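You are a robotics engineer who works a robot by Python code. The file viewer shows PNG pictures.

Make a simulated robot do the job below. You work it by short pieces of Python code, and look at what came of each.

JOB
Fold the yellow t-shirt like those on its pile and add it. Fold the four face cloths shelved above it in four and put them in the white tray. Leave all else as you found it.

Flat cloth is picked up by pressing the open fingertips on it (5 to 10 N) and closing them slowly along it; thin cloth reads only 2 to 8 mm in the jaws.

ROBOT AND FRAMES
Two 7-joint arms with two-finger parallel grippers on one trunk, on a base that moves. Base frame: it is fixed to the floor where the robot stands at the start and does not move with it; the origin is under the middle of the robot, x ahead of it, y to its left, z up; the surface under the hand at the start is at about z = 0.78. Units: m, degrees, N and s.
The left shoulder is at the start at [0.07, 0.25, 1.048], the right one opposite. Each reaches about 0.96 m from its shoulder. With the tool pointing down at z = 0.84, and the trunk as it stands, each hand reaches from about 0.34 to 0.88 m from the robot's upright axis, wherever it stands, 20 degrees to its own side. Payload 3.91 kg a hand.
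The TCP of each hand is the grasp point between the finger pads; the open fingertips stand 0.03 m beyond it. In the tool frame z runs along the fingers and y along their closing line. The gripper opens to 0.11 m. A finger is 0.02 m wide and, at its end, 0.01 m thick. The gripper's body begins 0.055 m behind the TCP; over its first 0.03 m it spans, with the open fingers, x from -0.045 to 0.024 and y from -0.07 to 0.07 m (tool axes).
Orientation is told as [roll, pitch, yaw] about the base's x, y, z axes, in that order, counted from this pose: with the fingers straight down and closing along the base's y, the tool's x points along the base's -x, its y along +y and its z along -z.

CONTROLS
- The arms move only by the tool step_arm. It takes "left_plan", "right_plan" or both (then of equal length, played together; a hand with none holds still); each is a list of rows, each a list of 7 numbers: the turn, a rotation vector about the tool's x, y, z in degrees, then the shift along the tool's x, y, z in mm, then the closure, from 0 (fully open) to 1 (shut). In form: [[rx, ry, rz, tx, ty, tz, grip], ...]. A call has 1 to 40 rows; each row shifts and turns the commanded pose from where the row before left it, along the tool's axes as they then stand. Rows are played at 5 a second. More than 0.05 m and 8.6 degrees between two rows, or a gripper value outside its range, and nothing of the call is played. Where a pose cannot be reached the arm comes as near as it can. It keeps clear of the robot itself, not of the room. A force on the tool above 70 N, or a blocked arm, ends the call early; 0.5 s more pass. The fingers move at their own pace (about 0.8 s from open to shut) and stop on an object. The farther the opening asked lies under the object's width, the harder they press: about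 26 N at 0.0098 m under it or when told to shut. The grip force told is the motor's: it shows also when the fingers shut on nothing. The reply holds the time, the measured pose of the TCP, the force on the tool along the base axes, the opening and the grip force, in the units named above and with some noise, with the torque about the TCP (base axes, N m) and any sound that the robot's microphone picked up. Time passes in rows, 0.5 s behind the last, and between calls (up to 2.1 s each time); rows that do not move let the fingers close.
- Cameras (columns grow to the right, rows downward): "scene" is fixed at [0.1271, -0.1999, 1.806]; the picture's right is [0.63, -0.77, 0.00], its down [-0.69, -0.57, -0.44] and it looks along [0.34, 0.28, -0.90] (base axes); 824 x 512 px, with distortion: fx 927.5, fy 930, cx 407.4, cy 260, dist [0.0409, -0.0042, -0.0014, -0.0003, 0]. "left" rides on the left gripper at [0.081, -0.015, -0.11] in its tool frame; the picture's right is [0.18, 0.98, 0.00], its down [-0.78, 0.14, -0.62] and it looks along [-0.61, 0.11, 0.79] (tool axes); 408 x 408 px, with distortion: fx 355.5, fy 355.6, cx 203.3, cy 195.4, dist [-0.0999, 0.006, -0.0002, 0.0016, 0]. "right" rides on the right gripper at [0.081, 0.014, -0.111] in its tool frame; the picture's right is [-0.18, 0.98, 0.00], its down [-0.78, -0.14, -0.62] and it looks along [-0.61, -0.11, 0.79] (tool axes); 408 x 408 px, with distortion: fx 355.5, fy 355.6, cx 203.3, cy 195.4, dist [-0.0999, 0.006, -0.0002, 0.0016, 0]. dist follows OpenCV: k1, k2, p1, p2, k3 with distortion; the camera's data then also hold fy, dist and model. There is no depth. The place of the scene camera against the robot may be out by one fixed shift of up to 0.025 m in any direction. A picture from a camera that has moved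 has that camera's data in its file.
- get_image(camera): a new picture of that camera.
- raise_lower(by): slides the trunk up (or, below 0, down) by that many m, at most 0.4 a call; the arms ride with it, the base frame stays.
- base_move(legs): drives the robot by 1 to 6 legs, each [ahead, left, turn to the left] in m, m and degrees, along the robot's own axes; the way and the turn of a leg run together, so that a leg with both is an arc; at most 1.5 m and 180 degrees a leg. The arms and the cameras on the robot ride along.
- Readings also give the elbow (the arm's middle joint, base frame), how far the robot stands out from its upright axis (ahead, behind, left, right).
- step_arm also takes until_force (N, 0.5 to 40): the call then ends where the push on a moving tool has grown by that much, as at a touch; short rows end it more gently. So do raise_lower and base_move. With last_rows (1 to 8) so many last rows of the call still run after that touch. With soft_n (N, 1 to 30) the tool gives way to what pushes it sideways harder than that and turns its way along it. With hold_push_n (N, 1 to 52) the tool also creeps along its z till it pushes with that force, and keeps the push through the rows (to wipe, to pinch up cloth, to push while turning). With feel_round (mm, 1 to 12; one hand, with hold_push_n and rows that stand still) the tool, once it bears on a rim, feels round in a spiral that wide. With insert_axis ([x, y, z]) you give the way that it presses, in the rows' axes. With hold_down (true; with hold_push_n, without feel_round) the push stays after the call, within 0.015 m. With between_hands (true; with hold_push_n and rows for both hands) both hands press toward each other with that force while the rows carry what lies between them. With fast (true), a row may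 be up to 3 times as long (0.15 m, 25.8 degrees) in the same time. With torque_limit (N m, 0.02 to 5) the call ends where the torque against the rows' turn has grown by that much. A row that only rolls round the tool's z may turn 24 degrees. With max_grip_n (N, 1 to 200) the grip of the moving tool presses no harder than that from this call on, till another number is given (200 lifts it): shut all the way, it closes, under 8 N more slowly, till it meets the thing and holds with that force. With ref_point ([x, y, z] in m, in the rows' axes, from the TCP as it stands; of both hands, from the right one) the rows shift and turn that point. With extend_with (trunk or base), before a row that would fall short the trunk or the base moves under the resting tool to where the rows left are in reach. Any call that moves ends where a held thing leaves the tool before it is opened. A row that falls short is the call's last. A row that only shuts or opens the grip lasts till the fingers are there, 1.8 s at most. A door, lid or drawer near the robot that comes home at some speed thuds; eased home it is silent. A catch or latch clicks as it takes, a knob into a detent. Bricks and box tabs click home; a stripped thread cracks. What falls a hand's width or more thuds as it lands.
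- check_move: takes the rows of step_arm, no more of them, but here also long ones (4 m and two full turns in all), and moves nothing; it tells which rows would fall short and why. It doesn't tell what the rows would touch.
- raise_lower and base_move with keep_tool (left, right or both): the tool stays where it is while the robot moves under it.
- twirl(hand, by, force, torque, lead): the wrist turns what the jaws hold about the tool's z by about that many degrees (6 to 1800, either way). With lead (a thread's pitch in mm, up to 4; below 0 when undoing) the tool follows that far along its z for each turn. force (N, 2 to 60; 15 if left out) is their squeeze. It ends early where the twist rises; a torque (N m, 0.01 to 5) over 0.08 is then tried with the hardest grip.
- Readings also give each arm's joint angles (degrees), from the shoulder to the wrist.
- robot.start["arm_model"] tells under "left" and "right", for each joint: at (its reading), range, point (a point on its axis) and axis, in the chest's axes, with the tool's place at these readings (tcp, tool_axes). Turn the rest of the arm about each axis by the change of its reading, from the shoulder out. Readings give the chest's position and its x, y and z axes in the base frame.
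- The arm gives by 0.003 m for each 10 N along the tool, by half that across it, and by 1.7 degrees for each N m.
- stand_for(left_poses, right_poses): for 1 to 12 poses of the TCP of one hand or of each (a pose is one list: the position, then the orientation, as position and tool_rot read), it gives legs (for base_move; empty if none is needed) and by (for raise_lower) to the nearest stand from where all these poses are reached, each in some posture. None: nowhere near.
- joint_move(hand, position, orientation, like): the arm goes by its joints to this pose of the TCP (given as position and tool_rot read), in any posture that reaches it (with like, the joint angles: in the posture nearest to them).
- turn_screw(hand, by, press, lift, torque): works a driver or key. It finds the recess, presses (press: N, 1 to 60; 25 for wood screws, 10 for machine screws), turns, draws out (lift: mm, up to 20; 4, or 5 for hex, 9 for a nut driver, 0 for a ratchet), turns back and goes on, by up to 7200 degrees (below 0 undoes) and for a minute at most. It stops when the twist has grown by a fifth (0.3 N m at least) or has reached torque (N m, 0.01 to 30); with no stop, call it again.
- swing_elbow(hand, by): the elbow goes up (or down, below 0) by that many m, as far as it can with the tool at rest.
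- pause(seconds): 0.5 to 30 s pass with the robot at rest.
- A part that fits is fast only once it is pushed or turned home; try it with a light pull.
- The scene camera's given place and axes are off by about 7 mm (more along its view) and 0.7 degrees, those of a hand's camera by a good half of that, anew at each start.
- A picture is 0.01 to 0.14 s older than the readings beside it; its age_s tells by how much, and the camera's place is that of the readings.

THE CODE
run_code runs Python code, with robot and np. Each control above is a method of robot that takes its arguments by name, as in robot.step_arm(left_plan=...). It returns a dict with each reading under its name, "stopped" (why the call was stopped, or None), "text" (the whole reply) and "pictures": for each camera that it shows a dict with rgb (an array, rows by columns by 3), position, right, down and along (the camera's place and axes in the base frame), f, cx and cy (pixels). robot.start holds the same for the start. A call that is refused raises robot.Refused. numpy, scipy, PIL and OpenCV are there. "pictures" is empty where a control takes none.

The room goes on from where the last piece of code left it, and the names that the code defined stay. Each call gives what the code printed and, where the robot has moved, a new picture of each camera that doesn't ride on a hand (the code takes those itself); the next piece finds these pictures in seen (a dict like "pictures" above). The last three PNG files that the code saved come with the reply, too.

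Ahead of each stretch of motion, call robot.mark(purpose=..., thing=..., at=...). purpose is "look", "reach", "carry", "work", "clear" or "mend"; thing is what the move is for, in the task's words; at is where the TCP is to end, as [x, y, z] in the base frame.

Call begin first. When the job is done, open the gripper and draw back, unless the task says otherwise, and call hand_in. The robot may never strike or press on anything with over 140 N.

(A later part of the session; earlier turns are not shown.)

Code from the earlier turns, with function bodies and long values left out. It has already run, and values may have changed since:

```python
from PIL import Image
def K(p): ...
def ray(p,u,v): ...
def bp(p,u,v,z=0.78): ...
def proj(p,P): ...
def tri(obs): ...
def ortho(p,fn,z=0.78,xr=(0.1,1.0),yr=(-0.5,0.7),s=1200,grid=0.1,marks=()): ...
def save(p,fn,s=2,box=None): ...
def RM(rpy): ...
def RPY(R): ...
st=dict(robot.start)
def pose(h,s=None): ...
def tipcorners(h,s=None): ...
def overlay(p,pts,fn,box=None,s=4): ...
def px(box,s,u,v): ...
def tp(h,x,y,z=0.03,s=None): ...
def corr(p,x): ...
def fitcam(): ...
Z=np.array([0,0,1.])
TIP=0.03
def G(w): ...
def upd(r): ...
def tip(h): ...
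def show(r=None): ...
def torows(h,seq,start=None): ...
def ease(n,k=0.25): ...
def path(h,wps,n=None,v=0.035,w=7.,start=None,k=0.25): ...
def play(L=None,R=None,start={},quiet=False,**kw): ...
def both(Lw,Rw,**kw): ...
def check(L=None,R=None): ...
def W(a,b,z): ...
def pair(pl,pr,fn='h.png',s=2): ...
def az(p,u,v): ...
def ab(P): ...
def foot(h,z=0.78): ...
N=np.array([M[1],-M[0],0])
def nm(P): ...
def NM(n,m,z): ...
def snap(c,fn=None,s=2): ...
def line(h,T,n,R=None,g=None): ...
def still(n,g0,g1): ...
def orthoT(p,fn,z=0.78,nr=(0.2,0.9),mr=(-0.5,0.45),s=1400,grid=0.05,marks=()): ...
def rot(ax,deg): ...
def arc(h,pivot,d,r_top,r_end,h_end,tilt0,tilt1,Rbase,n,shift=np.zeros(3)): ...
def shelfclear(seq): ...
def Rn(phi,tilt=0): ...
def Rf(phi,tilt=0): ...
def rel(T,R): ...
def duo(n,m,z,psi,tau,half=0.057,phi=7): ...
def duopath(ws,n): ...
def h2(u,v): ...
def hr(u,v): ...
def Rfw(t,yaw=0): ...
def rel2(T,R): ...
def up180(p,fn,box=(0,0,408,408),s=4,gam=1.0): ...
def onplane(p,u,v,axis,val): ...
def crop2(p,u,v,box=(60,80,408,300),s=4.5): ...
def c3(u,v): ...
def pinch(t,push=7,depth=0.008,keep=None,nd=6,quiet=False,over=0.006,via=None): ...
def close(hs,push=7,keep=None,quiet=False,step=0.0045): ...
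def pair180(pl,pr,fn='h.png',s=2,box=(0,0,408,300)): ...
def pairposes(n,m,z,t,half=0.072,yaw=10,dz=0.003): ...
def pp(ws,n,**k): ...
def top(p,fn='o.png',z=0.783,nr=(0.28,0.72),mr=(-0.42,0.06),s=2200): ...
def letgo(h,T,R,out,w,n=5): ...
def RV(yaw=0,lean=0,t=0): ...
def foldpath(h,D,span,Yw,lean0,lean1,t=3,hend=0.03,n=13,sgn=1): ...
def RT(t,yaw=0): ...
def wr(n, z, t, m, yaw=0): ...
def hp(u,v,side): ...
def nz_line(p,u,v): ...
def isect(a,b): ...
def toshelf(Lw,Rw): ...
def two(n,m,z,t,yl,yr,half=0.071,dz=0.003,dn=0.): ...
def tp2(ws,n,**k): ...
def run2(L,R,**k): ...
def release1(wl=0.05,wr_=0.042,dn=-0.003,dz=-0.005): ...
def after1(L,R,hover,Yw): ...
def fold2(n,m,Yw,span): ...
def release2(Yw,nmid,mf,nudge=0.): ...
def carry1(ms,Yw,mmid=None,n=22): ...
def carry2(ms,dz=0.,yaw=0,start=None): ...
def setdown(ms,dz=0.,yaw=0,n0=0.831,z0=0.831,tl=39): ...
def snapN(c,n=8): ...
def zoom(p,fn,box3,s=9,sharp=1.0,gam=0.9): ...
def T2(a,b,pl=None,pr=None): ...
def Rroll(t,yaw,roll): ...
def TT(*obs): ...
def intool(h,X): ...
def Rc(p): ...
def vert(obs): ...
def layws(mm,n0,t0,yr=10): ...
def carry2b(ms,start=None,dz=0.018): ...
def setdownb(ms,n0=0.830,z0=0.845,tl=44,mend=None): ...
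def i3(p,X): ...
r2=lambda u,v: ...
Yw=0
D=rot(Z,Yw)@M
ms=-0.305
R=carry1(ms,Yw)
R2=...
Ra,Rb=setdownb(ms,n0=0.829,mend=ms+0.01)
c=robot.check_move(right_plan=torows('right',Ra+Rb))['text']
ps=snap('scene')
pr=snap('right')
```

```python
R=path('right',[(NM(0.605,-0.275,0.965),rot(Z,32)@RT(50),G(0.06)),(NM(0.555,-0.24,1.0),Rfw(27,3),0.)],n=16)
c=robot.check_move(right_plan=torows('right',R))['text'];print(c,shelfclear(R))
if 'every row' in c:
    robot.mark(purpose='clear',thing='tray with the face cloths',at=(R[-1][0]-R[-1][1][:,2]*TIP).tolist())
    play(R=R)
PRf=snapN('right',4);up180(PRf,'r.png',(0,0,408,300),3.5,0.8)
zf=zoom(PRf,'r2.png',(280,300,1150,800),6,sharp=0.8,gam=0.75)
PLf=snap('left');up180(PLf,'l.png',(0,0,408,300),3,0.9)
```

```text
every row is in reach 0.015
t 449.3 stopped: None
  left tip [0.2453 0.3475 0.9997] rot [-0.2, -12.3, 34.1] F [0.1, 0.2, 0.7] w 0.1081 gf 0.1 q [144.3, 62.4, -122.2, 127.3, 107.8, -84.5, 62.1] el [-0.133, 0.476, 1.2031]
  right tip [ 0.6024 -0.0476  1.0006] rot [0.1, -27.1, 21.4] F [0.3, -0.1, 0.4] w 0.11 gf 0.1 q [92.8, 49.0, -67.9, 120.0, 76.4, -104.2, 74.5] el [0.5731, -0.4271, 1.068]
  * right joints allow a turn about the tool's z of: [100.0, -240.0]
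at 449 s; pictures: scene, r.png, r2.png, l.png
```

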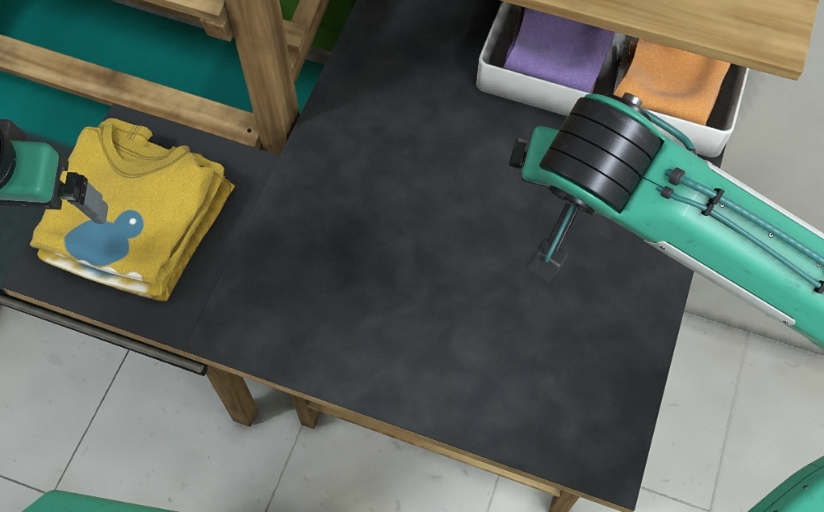

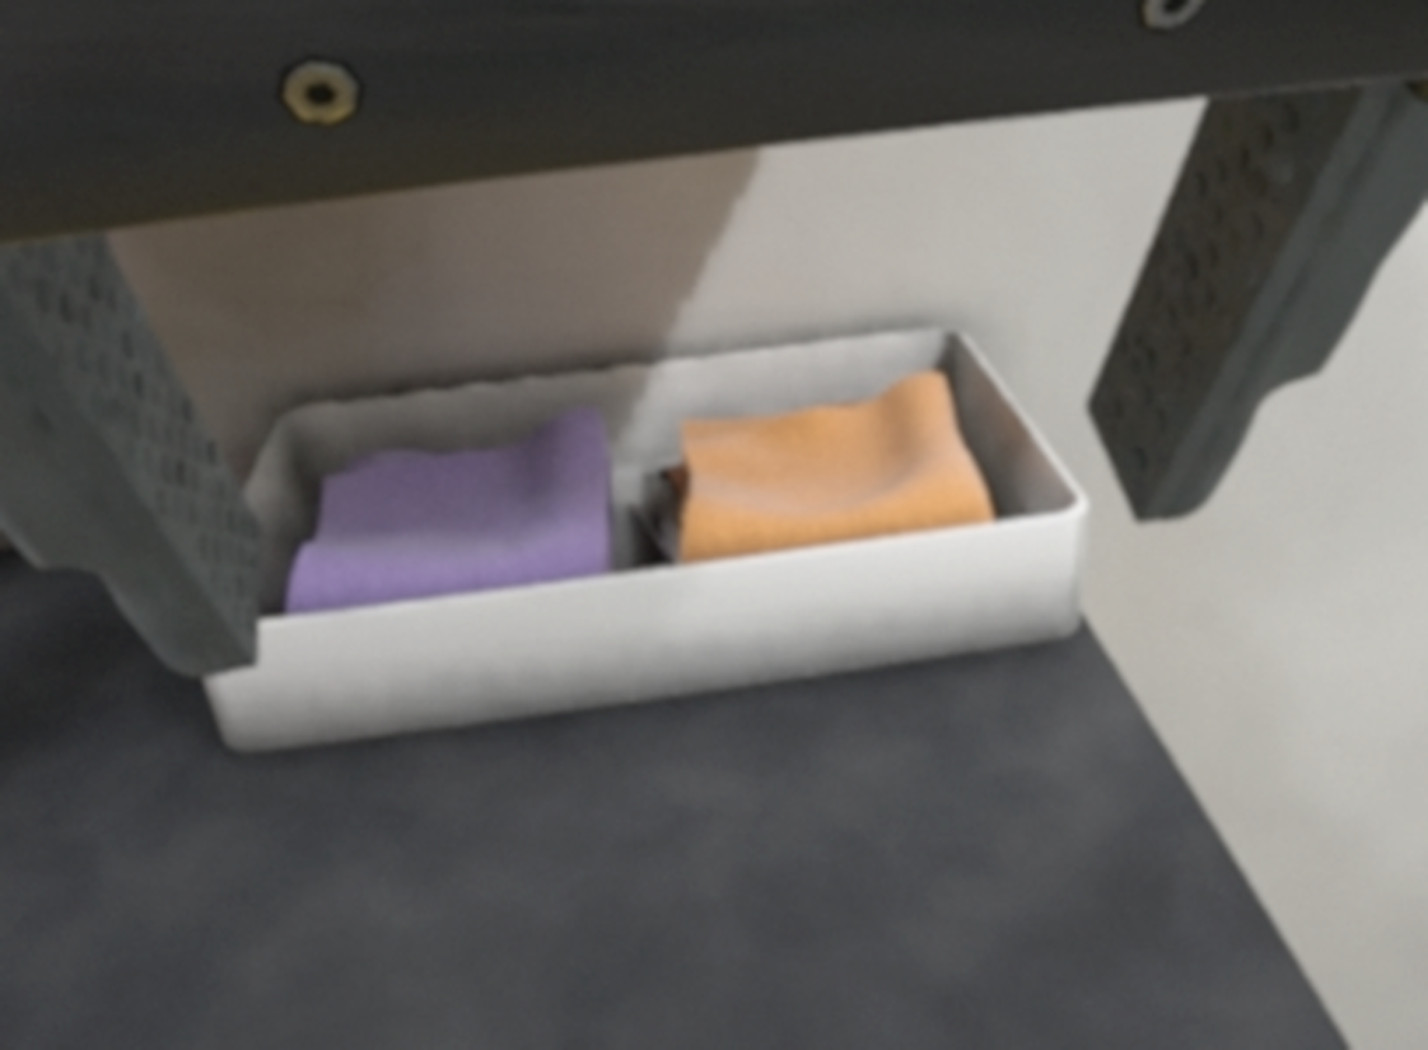

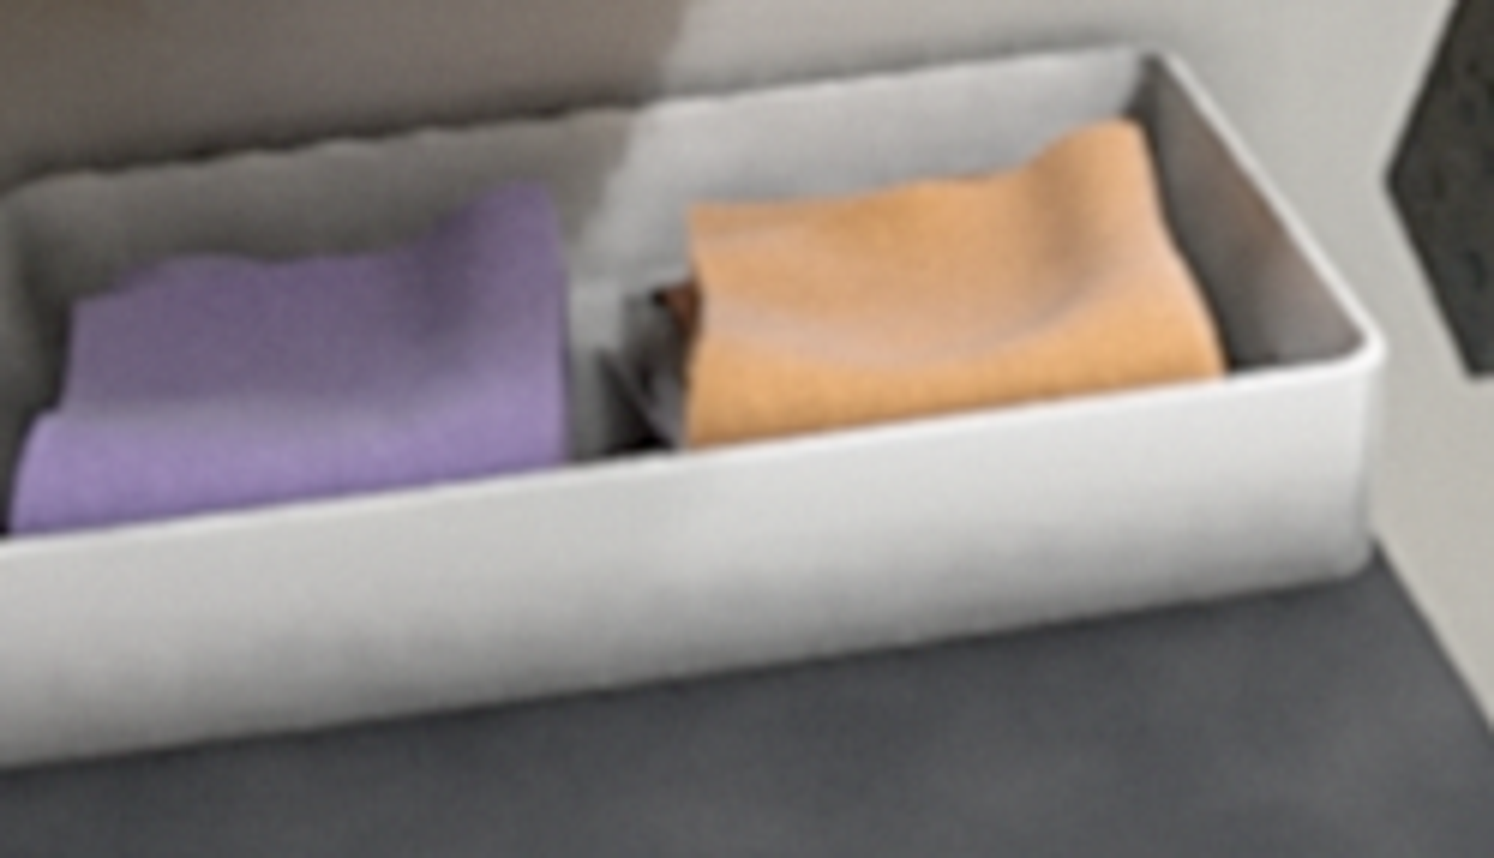

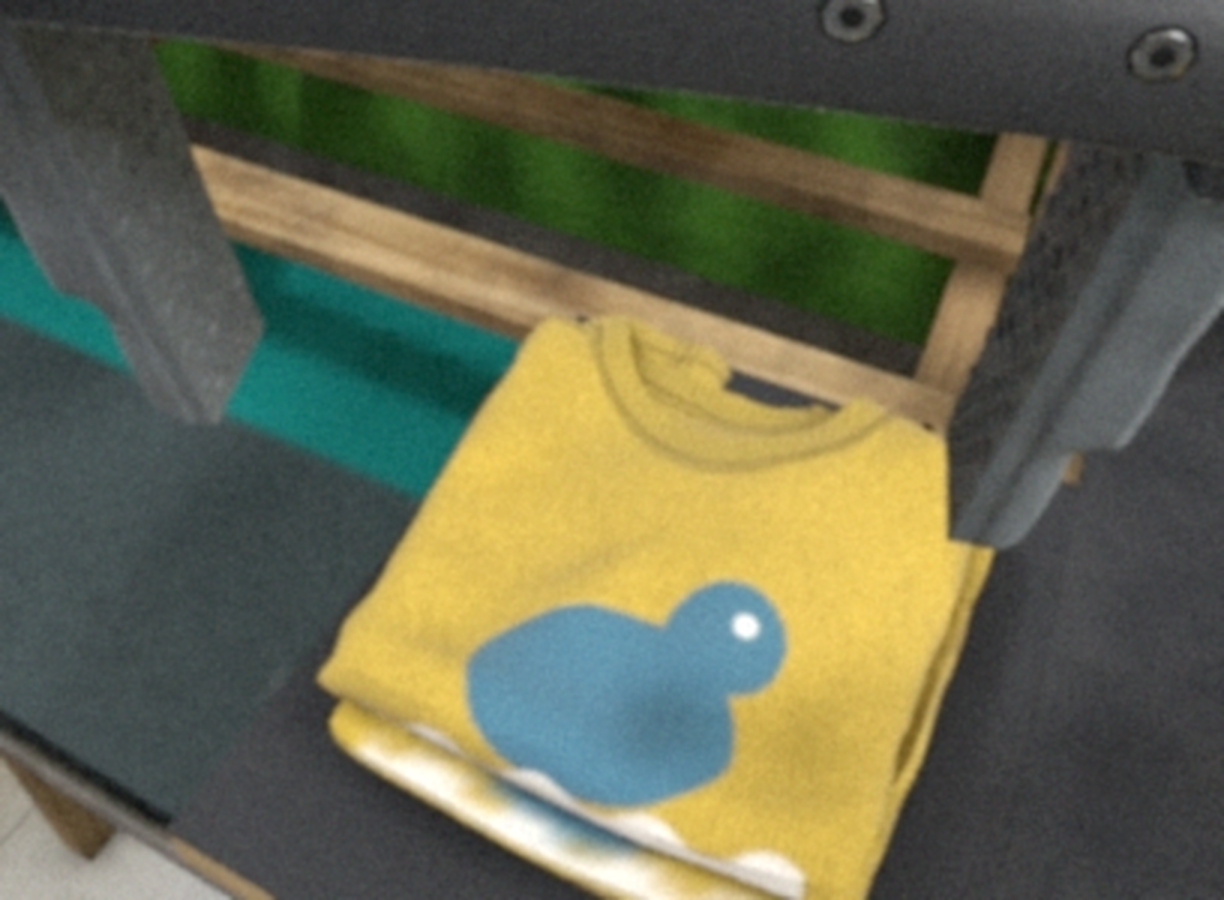

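```python
r90=lambda u,v:(408-v/2.5-.5,u/2.5-.5)
print('orange top back-left',TT((PRf,zf(692,208)),(pr,r90(85,515))))
print('orange top back-right',TT((PRf,zf(1130,122)),(pr,r90(345,472))))
print('low orange bit',TT((PRf,zf(662,293)),(pr,r90(62,566))))
print('white corner',TT((PRf,zf(600,350)),(pr,r90(25,600))))
ps=snapN('scene',4)
a=(255*(ps['rgb']/255.)**0.6).astype(np.uint8)
Image.fromarray(a).crop((590,20,750,130)).resize((1440,990),Image.BICUBIC).save('s.png')
a=(255*(pr['rgb']/255.)**0.55).astype(np.uint8)
Image.fromarray(a).rotate(90).crop((0,170,170,290)).resize((1360,960),Image.BICUBIC).save('r.png')
zoom(PRf,'r2.png',(600,380,800,600),18,sharp=0.8,gam=0.55)
```

```text
orange top back-left ([1.0186, -0.2595, 0.7737], [0.0003, 0.0003])
orange top back-right ([0.9202, -0.375, 0.8335], [0.0006, 0.0006])
low orange bit ([1.0129, -0.2459, 0.7469], [0.0008, 0.0008])
white corner ([1.0304, -0.2237, 0.7179], [0.0009, 0.0009])
at 449 s; pictures: s.png, r.png, r2.png
```

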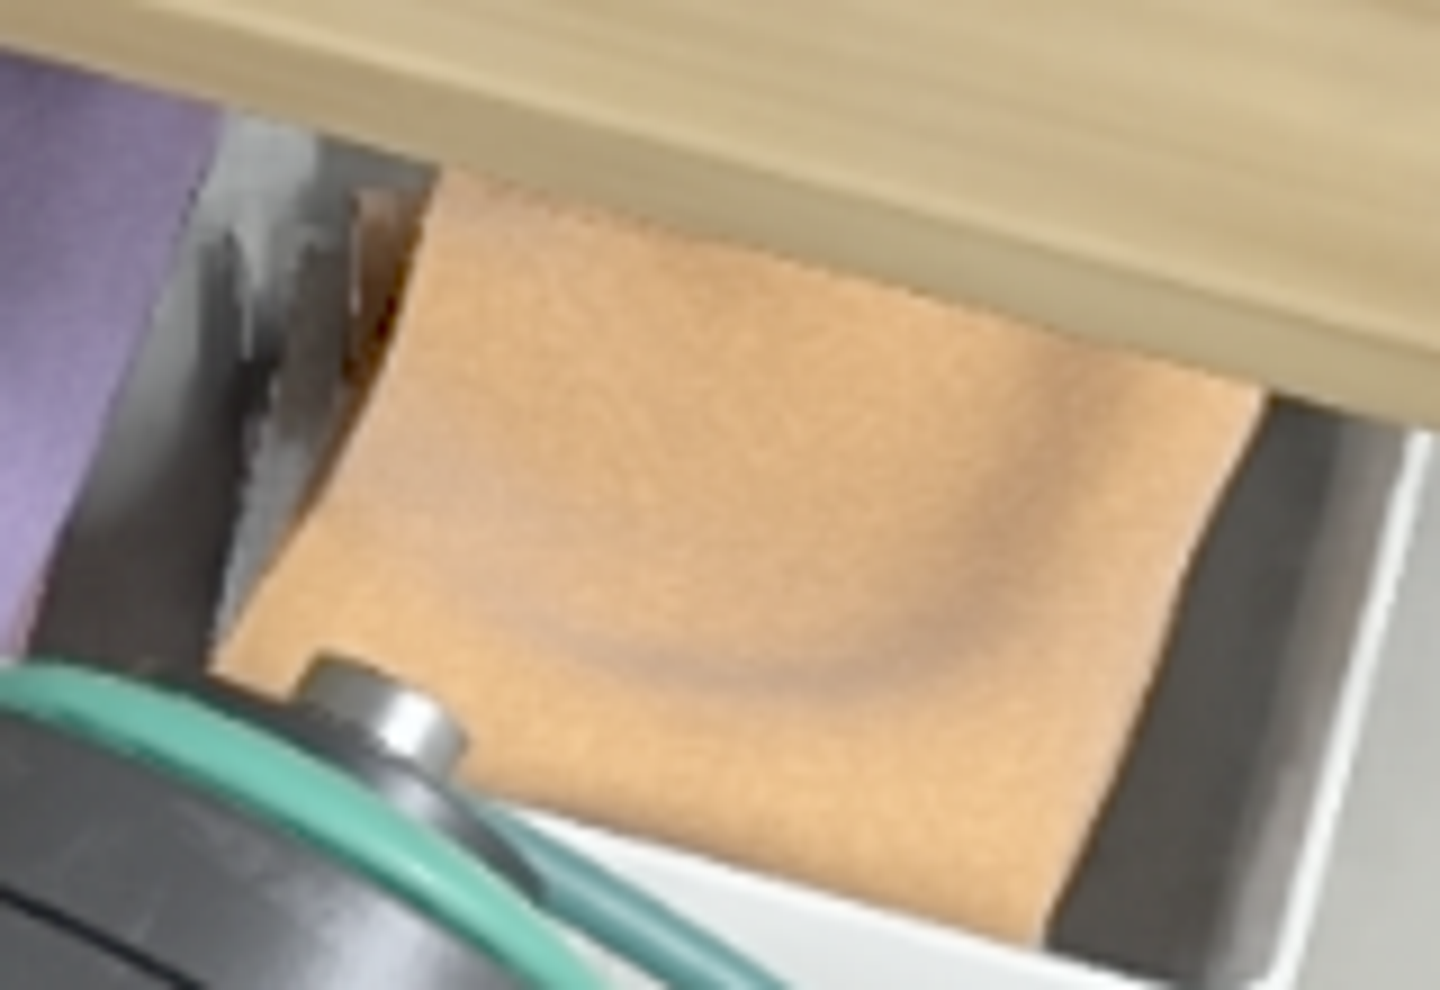

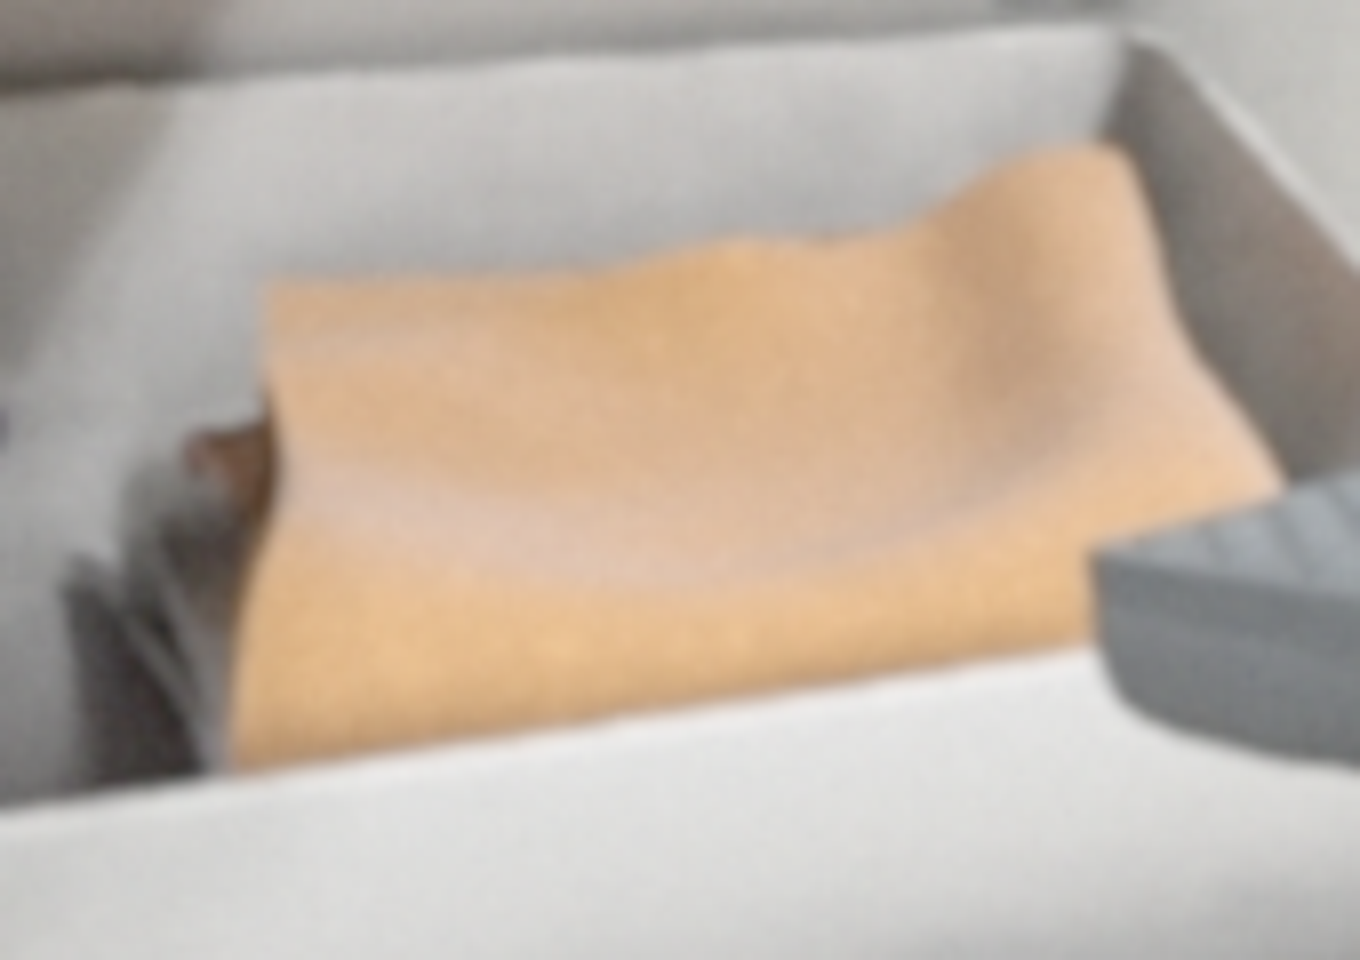

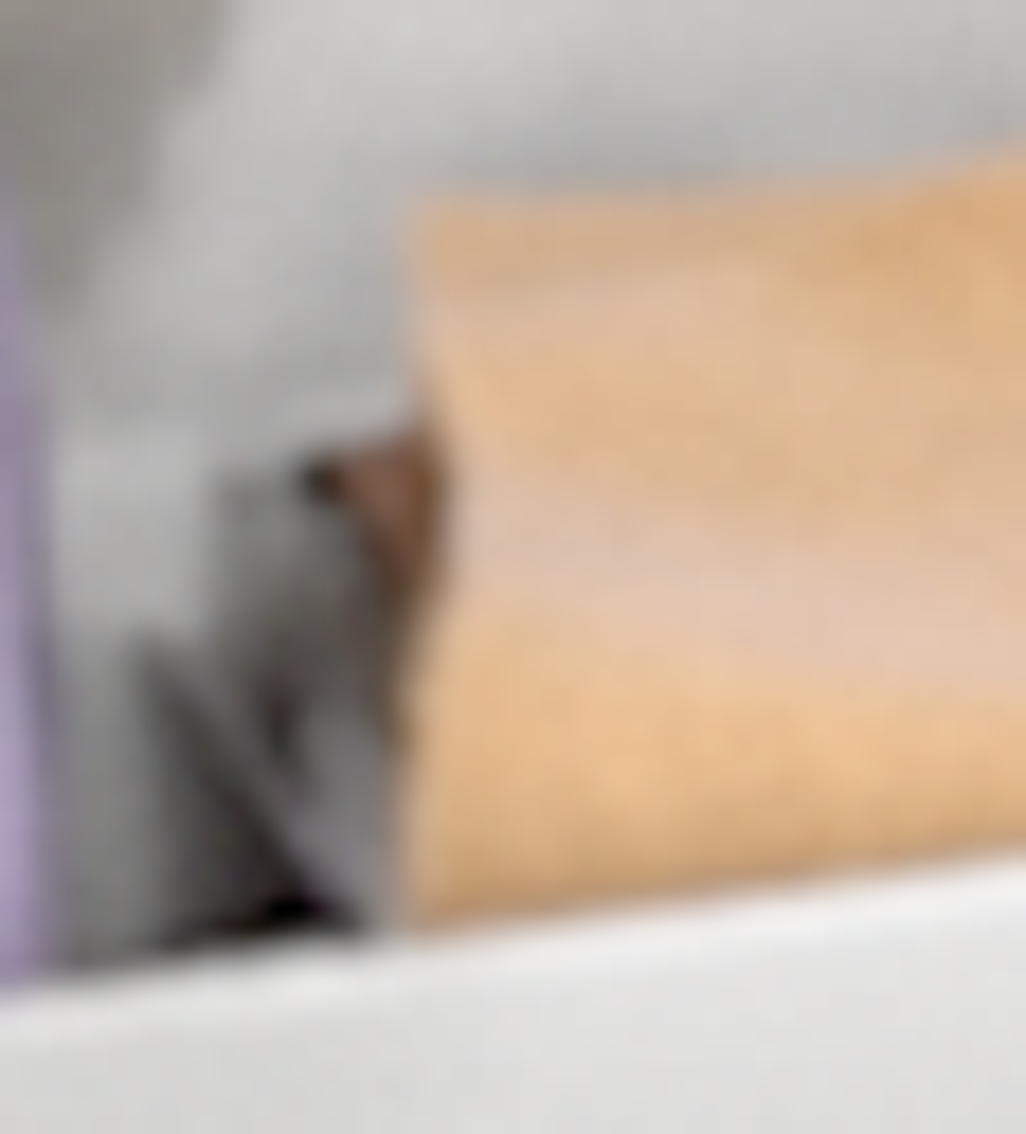

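```python
print('low corner',TT((PRf,zf(662,293)),(ps,(590+358/9-.5,20+192/9-.5))))
print('orange left edge waist',TT((PRf,zf(703,290)),(ps,(590+385/9-.5,20+390/9-.5))))
for n_ in(0.90,0.92,0.935):
    print(n_,'orange BL',nm(onplane(PRf,*zf(692,208),N,n_)),'BR',nm(onplane(PRf,*zf(1130,122),N,n_)),'purple BL',nm(onplane(PRf,*zf(75,300),N,n_)),'BR',nm(onplane(PRf,*zf(535,183),N,n_)))
print('rim',nm(bp(PRf,*zf(1375,345),0.843)),nm(bp(PRf,*zf(1150,50),0.843)),nm(bp(PRf,*zf(40,182),0.843)))
p0=robot.start['pictures']['scene']['rgb']
Image.fromarray(np.vstack([p0,ps['rgb']])).resize((1030,1280),Image.LANCZOS).save('s.png')
```

```text
low corner ([0.9043, -0.2429, 0.8099], [0.0013, 0.0013])
orange left edge waist ([0.8407, -0.2529, 0.8457], [0.0007, 0.0007])
0.9 orange BL [ 0.9   -0.254  0.836] BR [ 0.9   -0.369  0.844] purple BL [ 0.9   -0.096  0.832] BR [ 0.9   -0.216  0.849]
0.92 orange BL [ 0.92  -0.255  0.825] BR [ 0.92  -0.375  0.834] purple BL [ 0.92  -0.09   0.821] BR [ 0.92  -0.215  0.839]
0.935 orange BL [ 0.935 -0.256  0.818] BR [ 0.935 -0.379  0.827] purple BL [ 0.935 -0.086  0.813] BR [ 0.935 -0.214  0.831]
rim [ 0.785 -0.39   0.843] [ 0.945 -0.387  0.843] [ 0.95  -0.081  0.843]
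at 449 s; pictures: s.png
```

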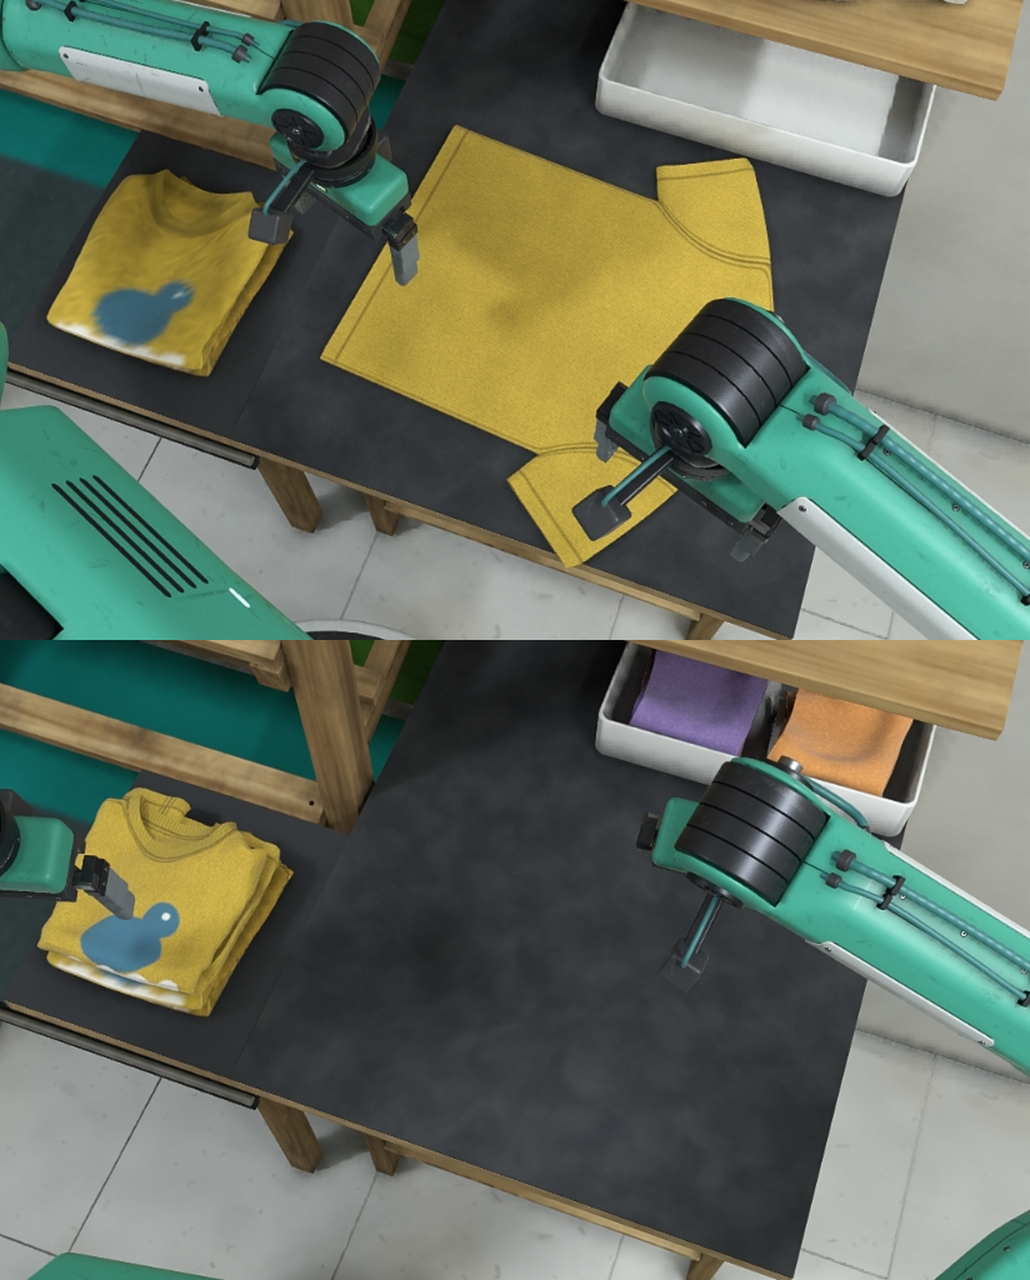

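Request:
hand_in()

```text
Handed in.
```

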